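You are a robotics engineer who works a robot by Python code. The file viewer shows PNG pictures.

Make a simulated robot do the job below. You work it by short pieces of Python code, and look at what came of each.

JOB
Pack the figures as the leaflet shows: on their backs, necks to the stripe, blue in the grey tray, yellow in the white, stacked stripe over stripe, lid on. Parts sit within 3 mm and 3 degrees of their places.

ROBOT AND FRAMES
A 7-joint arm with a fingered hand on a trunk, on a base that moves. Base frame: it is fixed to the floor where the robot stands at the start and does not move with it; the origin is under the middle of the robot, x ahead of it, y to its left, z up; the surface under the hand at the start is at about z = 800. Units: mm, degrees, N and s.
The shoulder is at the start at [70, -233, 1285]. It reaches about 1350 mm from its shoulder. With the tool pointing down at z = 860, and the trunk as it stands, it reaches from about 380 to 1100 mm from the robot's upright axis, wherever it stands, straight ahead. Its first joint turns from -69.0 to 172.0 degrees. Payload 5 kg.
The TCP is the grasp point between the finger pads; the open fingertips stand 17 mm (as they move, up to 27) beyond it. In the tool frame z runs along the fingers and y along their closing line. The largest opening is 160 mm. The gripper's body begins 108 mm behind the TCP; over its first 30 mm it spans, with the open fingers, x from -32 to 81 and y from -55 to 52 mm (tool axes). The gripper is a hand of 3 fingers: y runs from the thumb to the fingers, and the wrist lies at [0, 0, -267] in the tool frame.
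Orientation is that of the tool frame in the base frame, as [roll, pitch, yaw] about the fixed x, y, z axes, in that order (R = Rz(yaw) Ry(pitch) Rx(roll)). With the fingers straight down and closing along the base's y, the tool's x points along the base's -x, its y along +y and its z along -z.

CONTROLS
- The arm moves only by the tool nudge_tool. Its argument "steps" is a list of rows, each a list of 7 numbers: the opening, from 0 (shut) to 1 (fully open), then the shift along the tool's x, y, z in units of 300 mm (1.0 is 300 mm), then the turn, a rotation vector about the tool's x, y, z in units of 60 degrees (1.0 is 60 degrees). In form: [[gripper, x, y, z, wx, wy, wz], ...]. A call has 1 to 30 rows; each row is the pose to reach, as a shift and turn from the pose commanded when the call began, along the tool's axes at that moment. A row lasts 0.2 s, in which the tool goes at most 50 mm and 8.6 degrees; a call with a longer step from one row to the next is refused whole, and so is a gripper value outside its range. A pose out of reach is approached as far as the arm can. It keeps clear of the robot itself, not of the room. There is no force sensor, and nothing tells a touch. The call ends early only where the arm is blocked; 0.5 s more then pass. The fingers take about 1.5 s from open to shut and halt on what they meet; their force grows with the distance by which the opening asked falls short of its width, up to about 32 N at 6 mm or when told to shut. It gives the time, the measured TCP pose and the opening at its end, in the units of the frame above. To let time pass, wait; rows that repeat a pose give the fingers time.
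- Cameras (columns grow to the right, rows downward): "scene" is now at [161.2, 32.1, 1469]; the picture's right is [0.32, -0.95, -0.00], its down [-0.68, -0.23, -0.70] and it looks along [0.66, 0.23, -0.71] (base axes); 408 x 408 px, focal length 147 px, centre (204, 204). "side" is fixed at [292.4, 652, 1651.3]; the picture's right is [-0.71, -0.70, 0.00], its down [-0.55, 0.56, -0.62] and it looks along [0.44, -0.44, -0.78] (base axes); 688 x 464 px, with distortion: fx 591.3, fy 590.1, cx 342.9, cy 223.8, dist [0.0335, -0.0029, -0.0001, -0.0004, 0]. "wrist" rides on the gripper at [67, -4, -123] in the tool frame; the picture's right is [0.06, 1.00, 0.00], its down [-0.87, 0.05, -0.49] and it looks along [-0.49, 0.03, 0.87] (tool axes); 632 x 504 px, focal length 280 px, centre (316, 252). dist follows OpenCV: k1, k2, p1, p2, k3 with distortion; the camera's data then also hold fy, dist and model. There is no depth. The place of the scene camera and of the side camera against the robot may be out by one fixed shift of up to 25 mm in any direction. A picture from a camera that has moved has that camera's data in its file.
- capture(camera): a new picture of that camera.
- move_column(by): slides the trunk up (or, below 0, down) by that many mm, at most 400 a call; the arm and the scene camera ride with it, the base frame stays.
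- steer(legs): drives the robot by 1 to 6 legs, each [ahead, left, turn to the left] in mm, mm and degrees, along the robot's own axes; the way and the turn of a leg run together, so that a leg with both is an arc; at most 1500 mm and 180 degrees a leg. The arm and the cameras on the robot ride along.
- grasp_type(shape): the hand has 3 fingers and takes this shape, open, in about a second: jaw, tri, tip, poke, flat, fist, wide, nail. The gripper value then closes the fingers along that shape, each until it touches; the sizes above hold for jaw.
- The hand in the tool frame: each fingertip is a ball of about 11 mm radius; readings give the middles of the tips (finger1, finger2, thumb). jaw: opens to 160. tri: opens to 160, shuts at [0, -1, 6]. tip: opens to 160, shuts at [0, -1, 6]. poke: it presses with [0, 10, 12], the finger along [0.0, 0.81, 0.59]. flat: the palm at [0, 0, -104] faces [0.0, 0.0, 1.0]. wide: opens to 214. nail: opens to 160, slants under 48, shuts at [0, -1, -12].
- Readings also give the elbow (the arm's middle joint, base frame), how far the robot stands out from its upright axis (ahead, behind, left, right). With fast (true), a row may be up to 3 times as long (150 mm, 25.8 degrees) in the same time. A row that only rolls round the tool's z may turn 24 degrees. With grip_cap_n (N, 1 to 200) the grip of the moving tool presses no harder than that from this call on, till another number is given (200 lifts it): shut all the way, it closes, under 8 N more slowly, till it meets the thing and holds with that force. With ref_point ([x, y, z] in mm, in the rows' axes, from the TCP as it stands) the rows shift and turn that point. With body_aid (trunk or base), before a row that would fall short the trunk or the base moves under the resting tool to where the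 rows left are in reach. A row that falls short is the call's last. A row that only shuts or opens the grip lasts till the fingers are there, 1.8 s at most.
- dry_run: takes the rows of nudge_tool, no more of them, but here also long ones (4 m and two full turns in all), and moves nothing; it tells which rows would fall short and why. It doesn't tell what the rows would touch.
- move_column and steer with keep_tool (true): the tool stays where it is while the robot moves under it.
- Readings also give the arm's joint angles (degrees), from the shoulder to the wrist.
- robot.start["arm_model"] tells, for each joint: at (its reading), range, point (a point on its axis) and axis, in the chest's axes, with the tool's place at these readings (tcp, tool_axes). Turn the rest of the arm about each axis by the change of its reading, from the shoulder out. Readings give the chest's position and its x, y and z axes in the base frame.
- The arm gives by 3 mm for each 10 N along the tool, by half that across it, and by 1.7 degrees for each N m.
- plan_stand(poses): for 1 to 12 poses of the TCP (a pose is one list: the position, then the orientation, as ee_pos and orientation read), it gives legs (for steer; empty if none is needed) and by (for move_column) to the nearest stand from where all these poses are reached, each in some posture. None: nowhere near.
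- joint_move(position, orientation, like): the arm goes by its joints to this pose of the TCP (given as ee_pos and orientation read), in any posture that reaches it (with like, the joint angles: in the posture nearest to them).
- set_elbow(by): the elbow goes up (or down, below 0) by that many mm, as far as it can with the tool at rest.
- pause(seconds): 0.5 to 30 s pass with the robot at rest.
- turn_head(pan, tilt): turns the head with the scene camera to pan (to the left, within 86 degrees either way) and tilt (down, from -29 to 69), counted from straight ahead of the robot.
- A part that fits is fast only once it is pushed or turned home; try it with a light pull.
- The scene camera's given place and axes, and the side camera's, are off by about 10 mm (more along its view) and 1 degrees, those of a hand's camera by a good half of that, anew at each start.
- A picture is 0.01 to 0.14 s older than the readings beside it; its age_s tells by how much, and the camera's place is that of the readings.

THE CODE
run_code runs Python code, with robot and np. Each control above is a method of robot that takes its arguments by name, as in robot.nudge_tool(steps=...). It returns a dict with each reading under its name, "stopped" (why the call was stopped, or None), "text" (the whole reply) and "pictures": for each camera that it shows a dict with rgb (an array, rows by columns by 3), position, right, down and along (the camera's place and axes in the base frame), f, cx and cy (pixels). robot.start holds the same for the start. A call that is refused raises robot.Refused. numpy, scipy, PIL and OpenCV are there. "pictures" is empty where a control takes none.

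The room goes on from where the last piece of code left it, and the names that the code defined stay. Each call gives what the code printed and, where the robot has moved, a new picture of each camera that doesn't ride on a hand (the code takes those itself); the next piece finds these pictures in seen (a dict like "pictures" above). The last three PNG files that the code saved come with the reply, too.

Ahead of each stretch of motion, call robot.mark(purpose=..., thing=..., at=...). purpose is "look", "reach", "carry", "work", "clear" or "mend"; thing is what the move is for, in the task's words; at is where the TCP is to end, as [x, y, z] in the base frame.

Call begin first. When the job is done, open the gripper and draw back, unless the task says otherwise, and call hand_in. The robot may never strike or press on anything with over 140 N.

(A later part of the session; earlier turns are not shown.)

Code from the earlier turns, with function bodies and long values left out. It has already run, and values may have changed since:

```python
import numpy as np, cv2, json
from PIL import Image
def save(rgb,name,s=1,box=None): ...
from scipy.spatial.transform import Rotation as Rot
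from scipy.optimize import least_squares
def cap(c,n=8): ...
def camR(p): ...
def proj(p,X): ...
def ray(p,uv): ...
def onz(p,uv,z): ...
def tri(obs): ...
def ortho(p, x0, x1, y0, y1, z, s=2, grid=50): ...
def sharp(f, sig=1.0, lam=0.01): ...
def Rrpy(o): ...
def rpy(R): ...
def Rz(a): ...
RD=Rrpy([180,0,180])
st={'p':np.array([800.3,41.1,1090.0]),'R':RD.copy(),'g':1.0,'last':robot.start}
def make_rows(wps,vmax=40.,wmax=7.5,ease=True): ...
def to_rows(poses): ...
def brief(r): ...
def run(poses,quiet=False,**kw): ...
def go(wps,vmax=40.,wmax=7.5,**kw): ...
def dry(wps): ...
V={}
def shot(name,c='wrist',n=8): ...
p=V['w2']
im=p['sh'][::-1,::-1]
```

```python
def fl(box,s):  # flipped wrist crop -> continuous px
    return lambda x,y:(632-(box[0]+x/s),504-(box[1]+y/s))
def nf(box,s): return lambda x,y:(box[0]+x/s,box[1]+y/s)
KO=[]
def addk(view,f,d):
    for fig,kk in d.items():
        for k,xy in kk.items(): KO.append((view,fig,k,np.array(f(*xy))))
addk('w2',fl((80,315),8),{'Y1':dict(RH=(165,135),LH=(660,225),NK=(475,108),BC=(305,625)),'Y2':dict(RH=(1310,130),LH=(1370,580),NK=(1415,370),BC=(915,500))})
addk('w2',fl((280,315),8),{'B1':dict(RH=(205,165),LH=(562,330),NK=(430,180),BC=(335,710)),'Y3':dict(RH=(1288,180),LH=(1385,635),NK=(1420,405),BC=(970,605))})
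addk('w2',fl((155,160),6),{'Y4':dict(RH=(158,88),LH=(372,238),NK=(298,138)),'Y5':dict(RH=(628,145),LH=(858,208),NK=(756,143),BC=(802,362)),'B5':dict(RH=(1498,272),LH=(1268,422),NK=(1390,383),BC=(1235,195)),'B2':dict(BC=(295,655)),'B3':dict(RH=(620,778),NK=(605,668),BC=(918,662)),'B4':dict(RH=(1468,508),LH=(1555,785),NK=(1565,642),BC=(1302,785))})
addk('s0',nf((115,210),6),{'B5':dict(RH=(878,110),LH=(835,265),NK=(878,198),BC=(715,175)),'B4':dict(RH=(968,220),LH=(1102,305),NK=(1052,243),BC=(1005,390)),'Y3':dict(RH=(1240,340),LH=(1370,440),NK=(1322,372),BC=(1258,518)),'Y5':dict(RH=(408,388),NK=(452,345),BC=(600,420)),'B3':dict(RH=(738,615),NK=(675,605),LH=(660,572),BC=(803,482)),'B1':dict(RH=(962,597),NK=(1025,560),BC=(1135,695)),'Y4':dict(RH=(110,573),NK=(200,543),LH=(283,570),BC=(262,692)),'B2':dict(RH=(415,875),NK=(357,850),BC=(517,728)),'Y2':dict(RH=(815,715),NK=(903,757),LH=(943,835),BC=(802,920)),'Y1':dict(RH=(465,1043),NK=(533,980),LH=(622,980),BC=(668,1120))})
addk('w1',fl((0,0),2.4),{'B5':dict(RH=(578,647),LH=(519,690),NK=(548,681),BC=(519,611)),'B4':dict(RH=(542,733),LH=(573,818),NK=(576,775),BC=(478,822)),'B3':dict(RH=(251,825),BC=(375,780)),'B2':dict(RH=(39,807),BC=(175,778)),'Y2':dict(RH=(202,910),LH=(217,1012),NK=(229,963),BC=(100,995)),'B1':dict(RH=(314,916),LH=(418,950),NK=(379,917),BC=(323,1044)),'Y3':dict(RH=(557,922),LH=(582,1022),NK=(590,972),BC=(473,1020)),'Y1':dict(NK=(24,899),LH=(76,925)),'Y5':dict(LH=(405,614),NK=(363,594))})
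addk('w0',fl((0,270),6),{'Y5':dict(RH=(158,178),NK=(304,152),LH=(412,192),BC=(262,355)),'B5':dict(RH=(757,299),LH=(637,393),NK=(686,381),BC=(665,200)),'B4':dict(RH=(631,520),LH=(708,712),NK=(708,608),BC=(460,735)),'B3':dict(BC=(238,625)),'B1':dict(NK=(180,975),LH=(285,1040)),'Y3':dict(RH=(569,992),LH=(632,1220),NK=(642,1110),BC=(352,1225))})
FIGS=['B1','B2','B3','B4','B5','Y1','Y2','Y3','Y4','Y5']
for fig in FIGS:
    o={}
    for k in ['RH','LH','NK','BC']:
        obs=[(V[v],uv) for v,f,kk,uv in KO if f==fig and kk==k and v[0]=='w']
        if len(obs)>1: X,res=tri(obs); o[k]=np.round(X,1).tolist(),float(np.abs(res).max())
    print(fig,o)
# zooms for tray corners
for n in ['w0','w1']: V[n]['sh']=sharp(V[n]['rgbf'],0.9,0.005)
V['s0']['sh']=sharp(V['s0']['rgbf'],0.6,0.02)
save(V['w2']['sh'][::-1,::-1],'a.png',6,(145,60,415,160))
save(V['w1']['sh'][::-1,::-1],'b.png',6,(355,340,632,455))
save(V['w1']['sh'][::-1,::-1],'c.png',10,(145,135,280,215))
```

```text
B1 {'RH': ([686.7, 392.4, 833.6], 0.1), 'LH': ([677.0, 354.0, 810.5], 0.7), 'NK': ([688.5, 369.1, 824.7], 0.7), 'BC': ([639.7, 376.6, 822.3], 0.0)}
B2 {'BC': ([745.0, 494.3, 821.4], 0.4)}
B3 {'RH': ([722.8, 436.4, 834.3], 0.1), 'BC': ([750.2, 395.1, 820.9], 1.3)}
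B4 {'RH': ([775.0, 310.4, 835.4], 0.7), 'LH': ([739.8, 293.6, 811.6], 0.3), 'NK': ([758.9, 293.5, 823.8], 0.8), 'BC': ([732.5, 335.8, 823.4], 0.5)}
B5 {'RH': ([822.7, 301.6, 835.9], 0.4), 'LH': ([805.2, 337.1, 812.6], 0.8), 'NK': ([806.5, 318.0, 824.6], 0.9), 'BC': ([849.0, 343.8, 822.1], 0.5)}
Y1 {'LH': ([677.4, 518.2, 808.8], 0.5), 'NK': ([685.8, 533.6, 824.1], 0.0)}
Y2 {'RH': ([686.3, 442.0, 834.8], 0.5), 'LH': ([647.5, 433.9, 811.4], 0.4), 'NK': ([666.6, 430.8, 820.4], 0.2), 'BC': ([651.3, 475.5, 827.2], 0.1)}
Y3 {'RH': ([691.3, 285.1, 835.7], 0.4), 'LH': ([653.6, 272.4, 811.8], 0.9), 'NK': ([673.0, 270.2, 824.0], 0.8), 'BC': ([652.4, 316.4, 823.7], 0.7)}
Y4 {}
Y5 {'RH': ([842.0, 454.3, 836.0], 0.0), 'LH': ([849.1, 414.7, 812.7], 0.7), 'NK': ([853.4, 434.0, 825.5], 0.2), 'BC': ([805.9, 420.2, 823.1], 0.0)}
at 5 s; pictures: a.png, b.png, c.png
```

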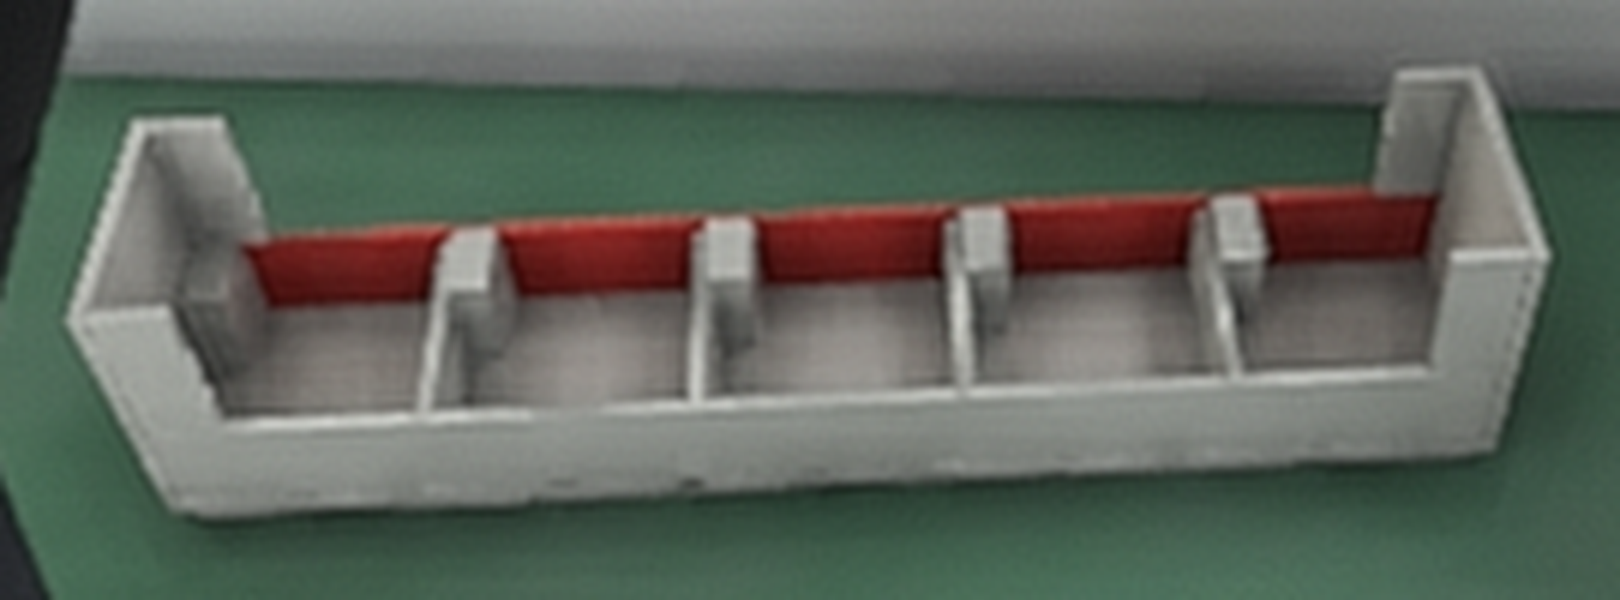

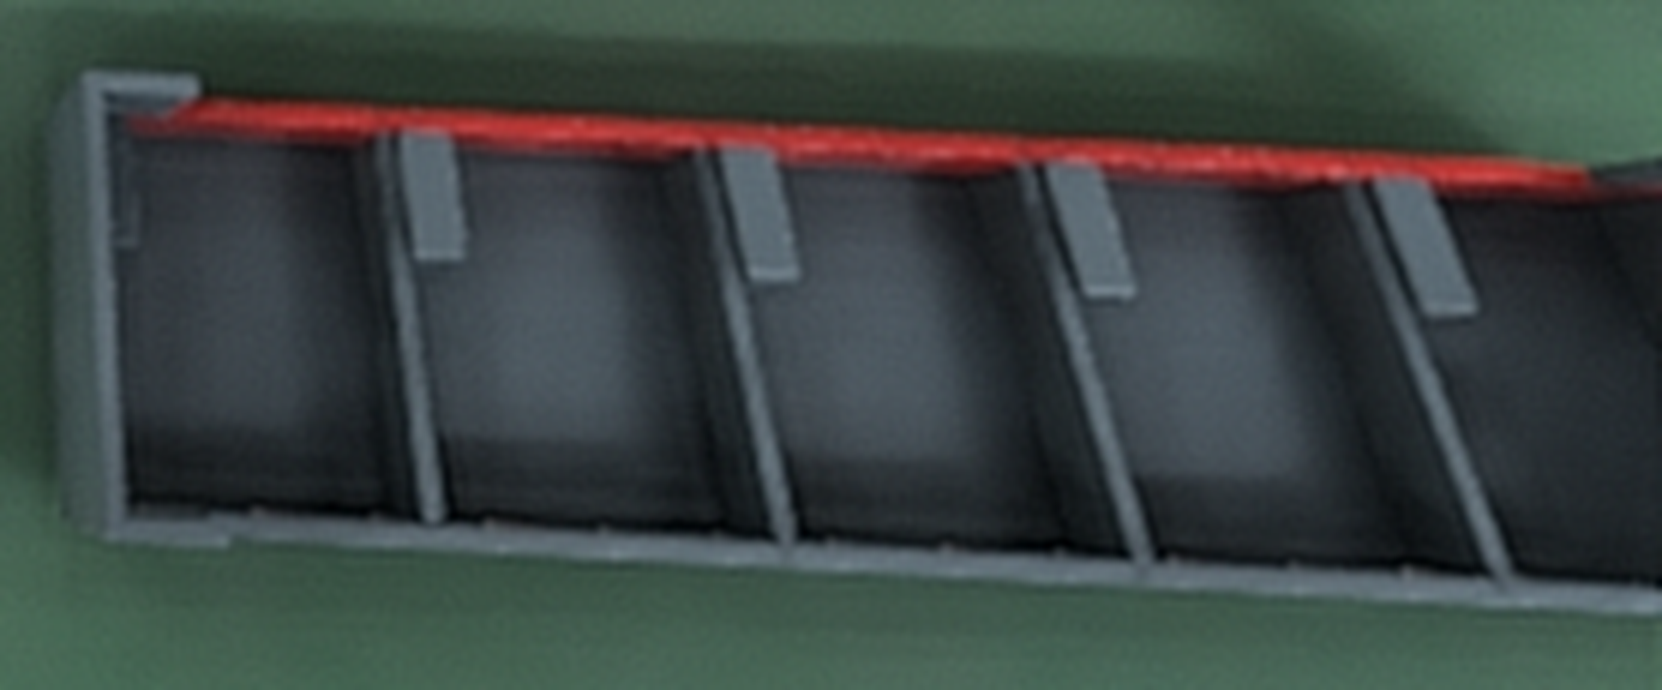

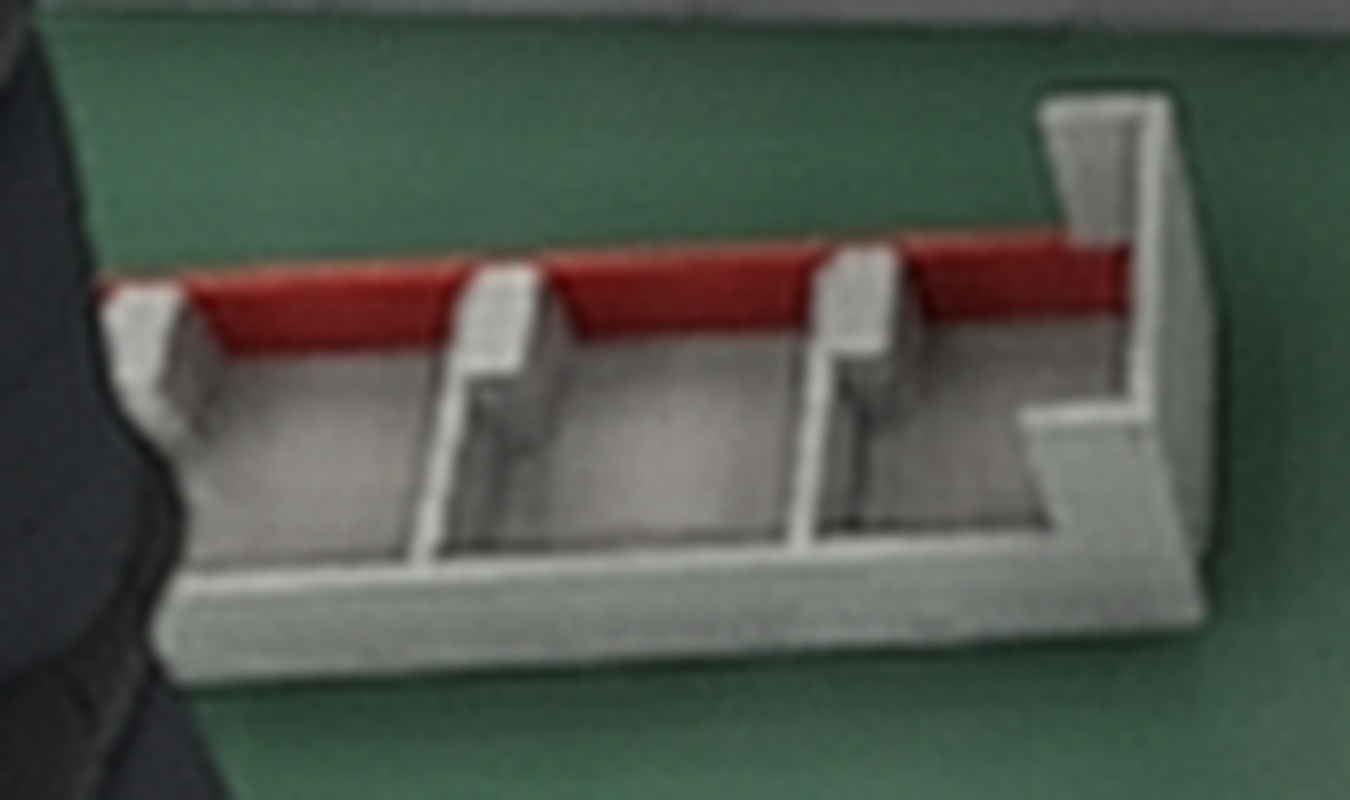

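```python
addk('w2',fl((145,60),6),{'W':dict(TFL=(135,118),TFR=(1480,68),TNL=(68,322),TNR=(1550,260),aFL=(222,116),aFR=(1397,71),aNL=(168,319),aNR=(1450,263),BNL=(172,512),BNR=(1495,450),lNL=(220,431),lNR=(1428,377),D1=(424,413),D2=(697,398),D3=(963,386),D4=(1235,371),K2=(488,291),K3=(752,280),K4=(1008,268),K5=(1265,259))})
addk('w1',fl((145,135),10),{'W':dict(TFR=(1170,95),TNR=(1152,419),aFR=(1040,102),aNR=(1025,427),BNR=(1205,620),lNR=(1055,543),D3=(421,565),D4=(798,543),K4=(520,371),K5=(886,350))})
addk('s0',nf((40,150),8),{'W':dict(TFR=(1165,93),TNR=(1378,222),TFL=(90,935),TNL=(313,1103),aFL=(165,872),aNL=(388,1042),aFR=(1102,145),BNL=(387,1222),BNR=(1408,350),lNL=(428,1108),D1=(580,966),D2=(800,784),D3=(1003,614),D4=(1197,450))})
addk('w0',fl((190,390),5),{'G':dict(TFL=(148,85),TFR=(1470,155),TNL=(80,468),TNR=(1552,553),aFL=(228,87),aNL=(168,474),aNR=(1458,547),aFR=(1383,150),D1=(394,436),D2=(657,452),D3=(926,470),D4=(1198,487),K2=(462,223),K3=(712,237),K4=(968,250),K5=(1223,263),K1=(217,208))})
addk('w1',fl((355,340),6),{'G':dict(TFL=(83,72),TNL=(105,541),aFL=(196,77),aNL=(229,548),D1=(434,524),D2=(787,545),D3=(1145,567),D4=(1503,587),K2=(464,258),K3=(799,277),K4=(1135,294),K5=(1477,313),K1=(137,245))})
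addk('s0',nf((350,105),8),{'G':dict(TFL=(103,762),TNL=(335,925),TFR=(900,110),TNR=(1130,240),BNL=(338,1055),BFL=(103,895),D1=(490,843),D2=(652,706),D3=(805,570),D4=(950,438))})
class Par:
    def __init__(s): s.v={}; s.pr={}
    def add(s,k,v,sig=None,mean=None):
        s.v[k]=np.atleast_1d(np.array(v,float))
        if sig is not None: s.pr[k]=(s.v[k].copy() if mean is None else np.array(mean,float),np.ones_like(s.v[k])*sig)
    def fit(s,fun,keys=None,**kw):
        keys=list(s.v) if keys is None else keys
        idx=np.cumsum([0]+[len(s.v[k]) for k in keys])
        def un(x):
            d=dict(s.v)
            for i,k in enumerate(keys): d[k]=x[idx[i]:idx[i+1]]
            return d
        def f(x):
            d=un(x); return np.concatenate([fun(d)]+[(d[k]-s.pr[k][0])/s.pr[k][1] for k in keys if k in s.pr])
        r=least_squares(f,np.concatenate([s.v[k] for k in keys]),**kw)
        s.v.update({k:v.copy() for k,v in un(r.x).items()})
        try:
            sd=np.sqrt(np.diag(np.linalg.pinv(r.jac.T@r.jac))); s.sd={k:sd[idx[i]:idx[i+1]] for i,k in enumerate(keys)}
        except Exception: pass
        return r
def rv(v): return Rot.from_rotvec(np.radians(v)).as_matrix()
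MT=np.array([66.8,-4.7,-123.0]); MR=np.mean([camR(V[n])@V[n]['Ree'] for n in['w0','w1','w2']],0); u_,s_,vt_=np.linalg.svd(MR); MR=u_@vt_
def eepose(n,d):
    p=V[n]
    if 'ee0' not in p:
        R2=MR.T@camR(p); R=Rot.from_matrix([p['Ree'],R2]).mean().as_matrix()
        p['ee0']=((p['ee']+p['position']-R@MT)/2,R)
    e=d.get('e_'+n,np.zeros(6))
    return p['ee0'][0]+e[:3], rv(e[3:])@p['ee0'][1]
def cam(n,d=None):
    d=B.v if d is None else d
    p=V[n]; q={k:p[k] for k in('f','cx','cy','fy','dist','rgb') if k in p}
    if n[0]=='w':
        t,R=eepose(n,d); m=d['mount']
        q['position']=t+R@(MT+m[:3]); Rc=MR@rv(m[3:]).T@R.T
        if 'wf' in d: q['f']=p['f']*(1+d['wf'][0])
    else:
        m=d['side' if n[0]=='s' else 'scene']; q['position']=p['position']+m[:3]; Rc=camR(p)@rv(m[3:]).T
    q['right'],q['down'],q['along']=Rc
    return q
def traykp(d):
    L,Wd,H,h,t,a,bl,bw,bh=d['tray']; pit=(2*L-t)/5
    k={}
    for nx,sx in(('F',1),('N',-1)):
        for ny,sy in(('L',1),('R',-1)):
            k['T'+nx+ny]=(sx*Wd,sy*L,H); k['B'+nx+ny]=(sx*Wd,sy*L,0); k['a'+nx+ny]=(sx*Wd,sy*(L-a),H); k['l'+nx+ny]=(sx*Wd,sy*(L-a),h)
    for i in range(1,5): k['D%d'%i]=(-Wd+t,L-t/2-i*pit,h)
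    for i in range(1,6): k['K%d'%i]=(Wd-t-bl,L-t-(i-1)*pit-bw,bh)
    return {a:np.array(b) for a,b in k.items()}
def objX(d,o,k,tk=None):
    if o in('G','W','W2'):
        q=d[o]; return Rz(q[3])@(tk or traykp(d))[k]+q[:3]
    q=d[o]; return Rz(q[2])@d['k'+k]+[q[0],q[1],0]
B=Par()
B.add('mount',np.zeros(6),np.array([3,3,3,.6,.6,.6])); B.add('side',np.zeros(6),np.array([20,20,20,1,1,1])); B.add('scene',np.zeros(6),np.array([20,20,20,1,1,1]))
for n in['w0','w1','w2']: B.add('e_'+n,np.zeros(6),np.array([.5,.5,.5,.07,.07,.07]))
B.add('tray',[35,148,45,20,3,20,22,8,22]); B.add('G',[695,0,800,1]); B.add('W',[1000,450,803,8])
B.add('kBC',[-25,0,823],np.array([.001,.001,100])); B.add('kNK',[24,0,824],np.array([100,.001,100])); B.add('kRH',[20,22,835]); B.add('kLH',[12,-18,811])
for f,q in dict(B1=(664,373,-9),B2=(745,519,90),B3=(750,420,90),B4=(746,315,-58),B5=(828,331,-150),Y1=(662,535,0),Y2=(659,453,-71),Y3=(663,293,-66),Y4=(830,535,-30),Y5=(830,427,16)).items(): B.add(f,q)
def kres(d):
    cs={}; tk=traykp(d); out=[]
    byv={}
    for v,o,k,uv in KO: byv.setdefault(v,[]).append((objX(d,o,k,tk),uv,0.8 if k=='BC' else 0.5))
    for v,l in byv.items():
        out.append(((proj(cam(v,d),np.array([x[0] for x in l]))-np.array([x[1] for x in l]))/np.array([x[2] for x in l])[:,None]).ravel())
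    return np.concatenate(out)
r=B.fit(kres,loss='soft_l1')
print('rms',np.sqrt(np.mean(kres(B.v)**2)))
np.set_printoptions(precision=2,suppress=True,linewidth=150)
for k in B.v: print(k,B.v[k],B.sd[k])
```

```text
rms 0.716582990160589
mount [-0.22  0.01 -0.03 -0.    0.41  0.04] [2.99 2.97 2.97 0.08 0.13 0.15]
side [-10.68  -0.08  -1.89   0.45   0.3   -0.47] [4.01 4.01 4.1  0.16 0.18 0.16]
scene [-0. -0. -0.  0. -0.  0.] [20. 20. 20.  1.  1.  1.]
e_w0 [-0.17  0.03  0.09 -0.01  0.   -0.01] [0.5  0.46 0.42 0.06 0.07 0.05]
e_w1 [ 0.36  0.1   0.2   0.01 -0.01  0.02] [0.4  0.36 0.38 0.06 0.06 0.05]
e_w2 [-0.13 -0.13 -0.31 -0.    0.01 -0.01] [0.5  0.48 0.5  0.06 0.06 0.05]
tray [146.32  33.93  45.1   19.04   3.23  18.79  21.41   9.65  19.48] [0.36 0.15 0.51 0.52 0.24 0.23 0.37 0.26 0.57]
G [695.44  -1.87 809.6    0.88] [3.16 3.06 3.15 0.15]
W [977.08 445.36 809.01   7.39] [3.19 3.17 3.21 0.19]
kBC [-25.    0.  822.7] [0.   0.   3.12]
kNK [ 24.76  -0.   824.34] [0.27 0.   3.1 ]
kRH [ 19.27  22.52 835.51] [0.27 0.18 3.09]
kLH [ 15.31 -16.83 811.77] [0.28 0.19 3.11]
B1 [662.53 372.68  -8.46] [3.08 3.03 0.55]
B2 [744.17 518.4   87.61] [3.14 3.11 0.96]
B3 [745.51 419.05  96.04] [3.1  3.06 0.66]
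B4 [744.18 314.98 -58.49] [3.09 3.04 0.58]
B5 [ 825.68  330.88 -148.43] [3.14 3.06 0.65]
Y1 [659.64 532.71   2.24] [3.13 3.11 0.68]
Y2 [657.55 453.47 -72.65] [3.09 3.07 0.52]
Y3 [661.09 293.32 -65.68] [3.08 3.03 0.44]
Y4 [824.4  526.28 -16.55] [3.19 3.16 1.16]
Y5 [828.21 426.73  16.23] [3.14 3.09 0.68]
at 5 s; pictures: none, as the robot has not moved
```

```python
def classes(rgb):
    f=rgb.astype(np.float32); R,G,Bc=f[...,0],f[...,1],f[...,2]
    mx=f.max(-1)
    green=(G>R+12)&(G>Bc+6)
    fg=(mx>88)&~green
    blue=(Bc>G+35)&fg; yel=(G>Bc+30)&(R>G)&fg
    pink=(R>G+12)&(R>Bc+8)&~yel&fg
    base=(Bc>R+12)&~blue&fg
    lab=np.zeros(mx.shape,np.uint8); lab[fg]=1; lab[pink]=2; lab[base]=3
    return lab
for n in['w0','w1','w2','s0']:
    V[n]['lab']=classes(V[n]['sh'] if n[0]=='w' else V[n]['rgb'])
gx=np.arange(-36,34,.7); gy=np.arange(-30,34,.7); gz=np.arange(798,845,.7)
GX,GY,GZ=np.meshgrid(gx,gy,gz,indexing='ij'); GP=np.c_[GX.ravel(),GY.ravel(),GZ.ravel()]
use={'w0':['B4','Y3','B5','Y5'],'w1':['B1','B2','B3','B4','B5','Y2','Y3'],'w2':['B1','B3','B4','B5','Y1','Y2','Y3','Y5'],'s0':FIGS}
miss=np.zeros(len(GP)); tot=0
for n,fs in use.items():
    c=cam(n); m=(V[n]['lab']>0).astype(np.float32)
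    for f in fs:
        q=B.v[f]; uv=proj(c,GP@Rz(q[2]).T+[q[0],q[1],0])-0.5
        from scipy.ndimage import map_coordinates
        a=map_coordinates(m,[uv[:,1],uv[:,0]],order=1,cval=1); miss+=1-a; tot+=1
occ=(miss<3.0).reshape(GX.shape)
print(tot,occ.sum()*.343,[ (g[occ.any(axis=ax)].min(),g[occ.any(axis=ax)].max()) for g,ax in((gx,(1,2)),(gy,(0,2)),(gz,(0,1)))])
import matplotlib; matplotlib.use('Agg'); import matplotlib.pyplot as plt
fig,ax=plt.subplots(2,2,figsize=(16,14))
top=np.where(occ,GZ,np.nan); 
import warnings; warnings.simplefilter('ignore')
a=ax[0,0]; m=a.pcolormesh(gy,gx,np.nanmax(top,2),cmap='turbo'); a.invert_xaxis(); plt.colorbar(m,ax=a); a.set_title('top')
a=ax[0,1]; m=a.pcolormesh(gy,gx,np.nanmin(top,2),cmap='turbo'); a.invert_xaxis(); plt.colorbar(m,ax=a); a.set_title('bottom')
a=ax[1,0]; m=a.pcolormesh(gx,gz,np.nanmin(np.where(occ,GY,np.nan),1).T,cmap='turbo'); plt.colorbar(m,ax=a); a.set_title('from -y')
a=ax[1,1]; m=a.pcolormesh(gy,gz,np.nanmax(np.where(occ,GX,np.nan),0).T,cmap='turbo'); plt.colorbar(m,ax=a); a.set_title('from +x')
for a in ax.ravel(): a.set_aspect('equal'); a.grid(alpha=.4)
plt.tight_layout(); plt.savefig('a.png',dpi=90); plt.close()
```

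```text
29 22910.685 [(np.float64(-28.99999999999997), np.float64(24.900000000000247)), (np.float64(-18.100000000000012), np.float64(24.599999999999945)), (np.float64(798.0), np.float64(844.900000000003))]
Traceback (most recent call last):
  File "code12", line 26, in <module>
    import matplotlib; matplotlib.use('Agg'); import matplotlib.pyplot as plt
    ^^^^^^^^^^^^^^^^^
ModuleNotFoundError: No module named 'matplotlib'
at 5 s; pictures: none, as the robot has not moved
```

```python
def hmap(A,ca,ra,lo,hi,title,s=11,step=10):
    # A[rows,cols]; ra row coords (top->bottom), ca col coords
    v=np.clip((np.nan_to_num(A,nan=lo)-lo)/(hi-lo),0,1); im=cv2.applyColorMap((v*255).astype(np.uint8),cv2.COLORMAP_TURBO)[...,::-1].copy(); im[np.isnan(A)]=255
    d=abs(ca[1]-ca[0]); k=s*d
    im=cv2.resize(im,None,fx=k,fy=k,interpolation=cv2.INTER_NEAREST)
    for c in np.arange(np.ceil(ca.min()/step)*step,ca.max(),step):
        x=int((abs(c-ca[0])+d/2)*s); cv2.line(im,(x,0),(x,im.shape[0]),(120,120,120),1); cv2.putText(im,'%d'%c,(x+2,14),0,.45,(0,0,0),1)
    for c in np.arange(np.ceil(ra.min()/step)*step,ra.max(),step):
        y=int((abs(c-ra[0])+d/2)*s); cv2.line(im,(0,y),(im.shape[1],y),(120,120,120),1); cv2.putText(im,'%d'%c,(2,y-2),0,.45,(0,0,0),1)
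    cv2.putText(im,'%s %g..%g'%(title,lo,hi),(30,im.shape[0]-8),0,.55,(0,0,0),1)
    return im
def tile(ims,nc):
    h=max(i.shape[0] for i in ims); w=max(i.shape[1] for i in ims); nr=-(-len(ims)//nc)
    o=np.full((h*nr,w*nc,3),255,np.uint8)
    for k,i in enumerate(ims): o[(k//nc)*h:(k//nc)*h+i.shape[0],(k%nc)*w:(k%nc)*w+i.shape[1]]=i
    return o
import warnings; warnings.simplefilter('ignore')
def show_occ(occ,name):
    top=np.where(occ,GZ,np.nan)
    ims=[hmap(np.nanmax(top,2)[::-1,::-1],gy[::-1],gx[::-1],800,845,'top'),hmap(np.nanmin(top,2)[::-1,::-1],gy[::-1],gx[::-1],800,845,'bottom'),
      hmap(np.nanmin(np.where(occ,GY,np.nan),1).T[::-1],gx,gz[::-1],-20,25,'from -y'),hmap(np.nanmax(np.where(occ,GX,np.nan),0).T[::-1],gy,gz[::-1],-30,25,'from +x')]
    save(tile(ims,2),name)
show_occ((miss<1.2).reshape(GX.shape),'a.png')
pal=np.array([[0,0,0],[255,255,0],[255,80,80],[80,160,255]],np.uint8)
save(np.hstack([pal[V['w2']['lab']][::-1,::-1],V['w2']['sh'][::-1,::-1]])[150:430],'b.png',1.5)
```

```text
at 5 s; pictures: a.png, b.png
```

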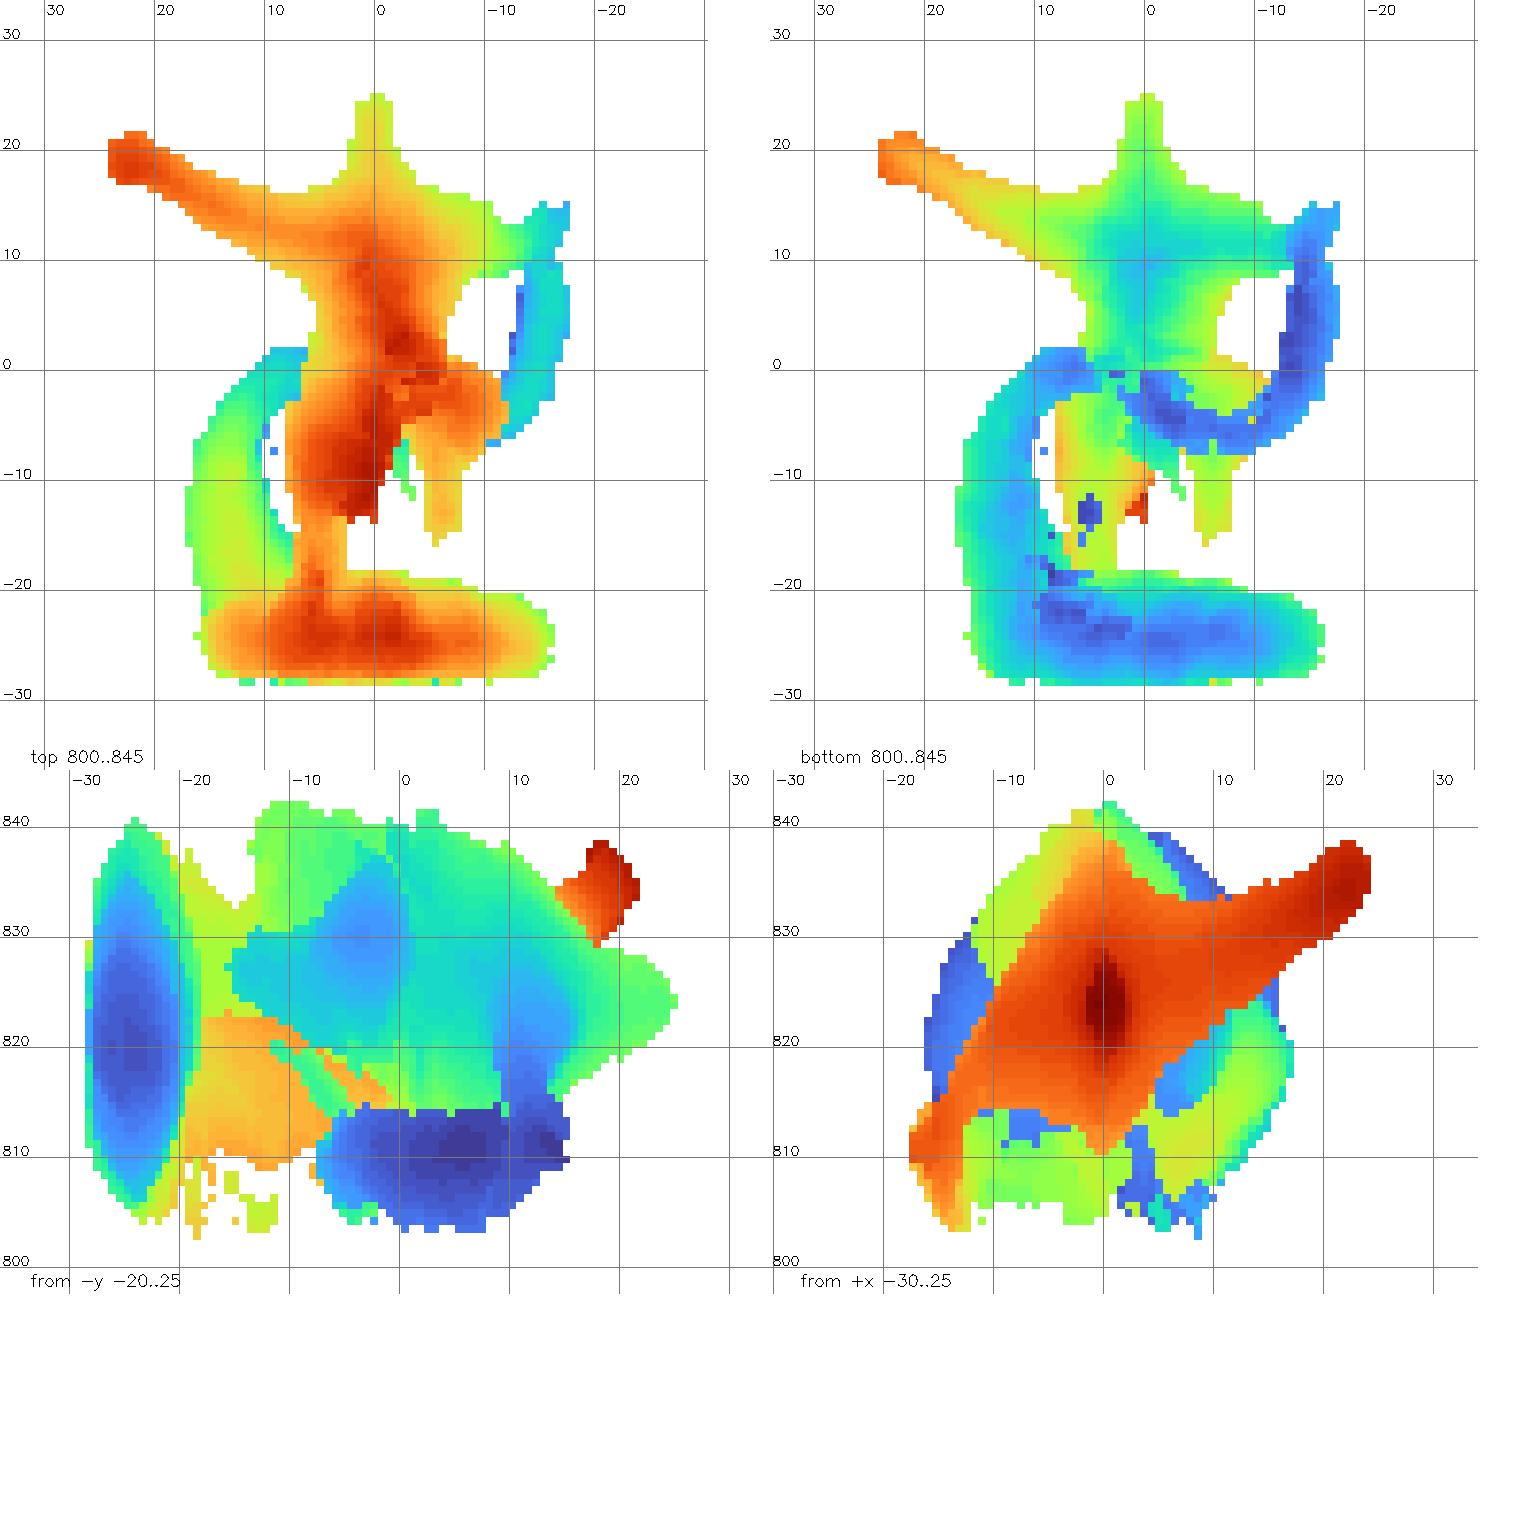

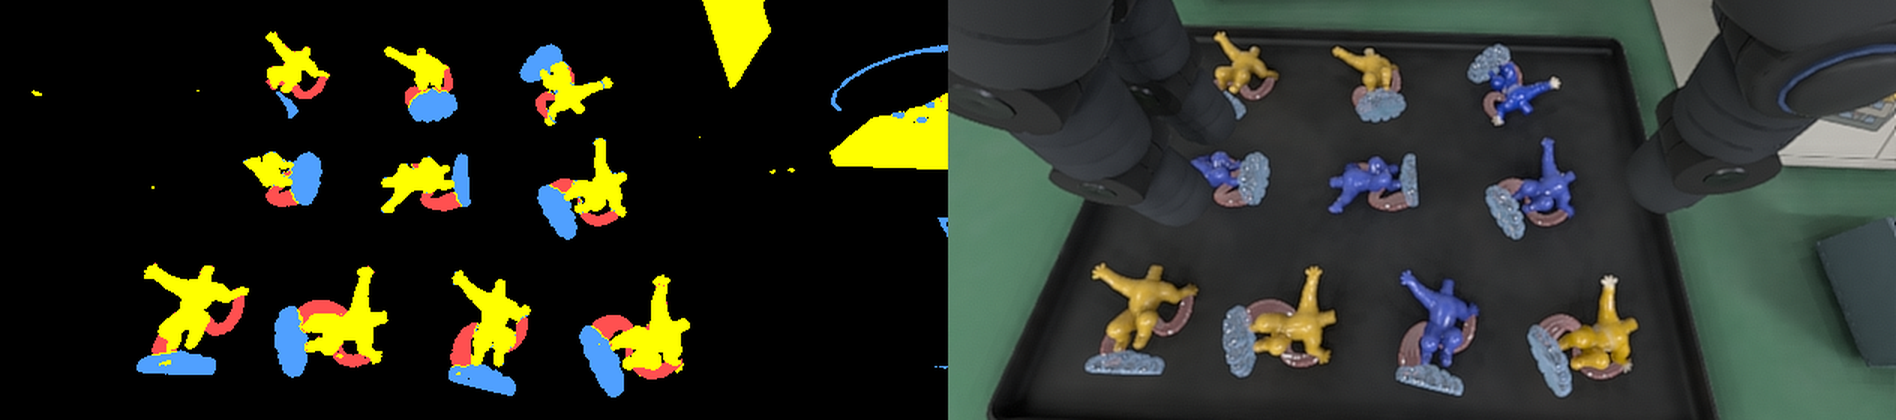

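```python
robot.mark(purpose='reach',thing='blue figure',at=[705,385,940])
r=robot.grasp_type(shape='tip'); st['last']=r; st['g']=1.0; print(r['text'])
p=shot('w3',n=8); p['sh']=sharp(p['rgbf'],0.9,0.005); q=shot('s3','side',6)
def draw_tips(n,en,s=2.4,box=None):
    p=V[n]; c=cam(n); im=np.array(Image.fromarray(p.get('sh',p['rgb'])).resize((int(p['rgb'].shape[1]*s),int(p['rgb'].shape[0]*s)),Image.LANCZOS))
    im=(255*(im/255.)**0.6).astype(np.uint8)
    t,R=eepose(en,B.v)
    for tp in p['tips']:
        X=t+R@tp; d=X-c['position']; D=np.linalg.norm(d); d/=D
        a=np.cross(d,[0.3,0.1,1]); a/=np.linalg.norm(a); b=np.cross(d,a); rr=11*np.sqrt(1-(11/D)**2)
        th=np.linspace(0,2*np.pi,40)[:,None]; uv=proj(c,X-d*121/D+rr*(np.cos(th)*a+np.sin(th)*b))*s
        cv2.polylines(im,[np.round(uv*8).astype(np.int32)],True,(255,0,0),1,cv2.LINE_AA,3)
    if box: im=im[int(box[1]*s):int(box[3]*s),int(box[0]*s):int(box[2]*s)]
    return im
save(draw_tips('w2','w2'),'a.png'); save(draw_tips('w3','w3'),'b.png')
save(np.hstack([draw_tips('s2','w2',4,(170,150,350,340)),draw_tips('s3','w3',4,(170,150,350,340))]),'c.png')
```

```text
t: 5.8
ee_pos: [701.9, 385.1, 940.1]
orientation: [180.0, -0.1, -180.0]
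width: 160.0
shape: tip
fingertips: [[14.5, 90.1, 7.0], [-15.1, 90.0, 6.8], [0.0, -91.6, 4.1]]
joint angles: [107.5, -19.6, -113.0, 70.6, -67.6, 24.8, 91.9]
elbow: [568.4, -11.2, 1426.6]
trunk travel left (down, up): [-675.0, 265.0]
robot x, y, heading: [-2.3, 2.2, 0.0]
stands out: [754.0, 280.0, 488.0, 321.0]
chest position: [6.4, -0.4, 1283.3]
chest axes: [[1.0, 0.0, -0.0048], [0.0, 1.0, -0.0004], [0.0048, 0.0004, 1.0]]
head pan, tilt: [18.8, 45.2]
at 6 s; pictures: scene, side, a.png, b.png, c.png
```

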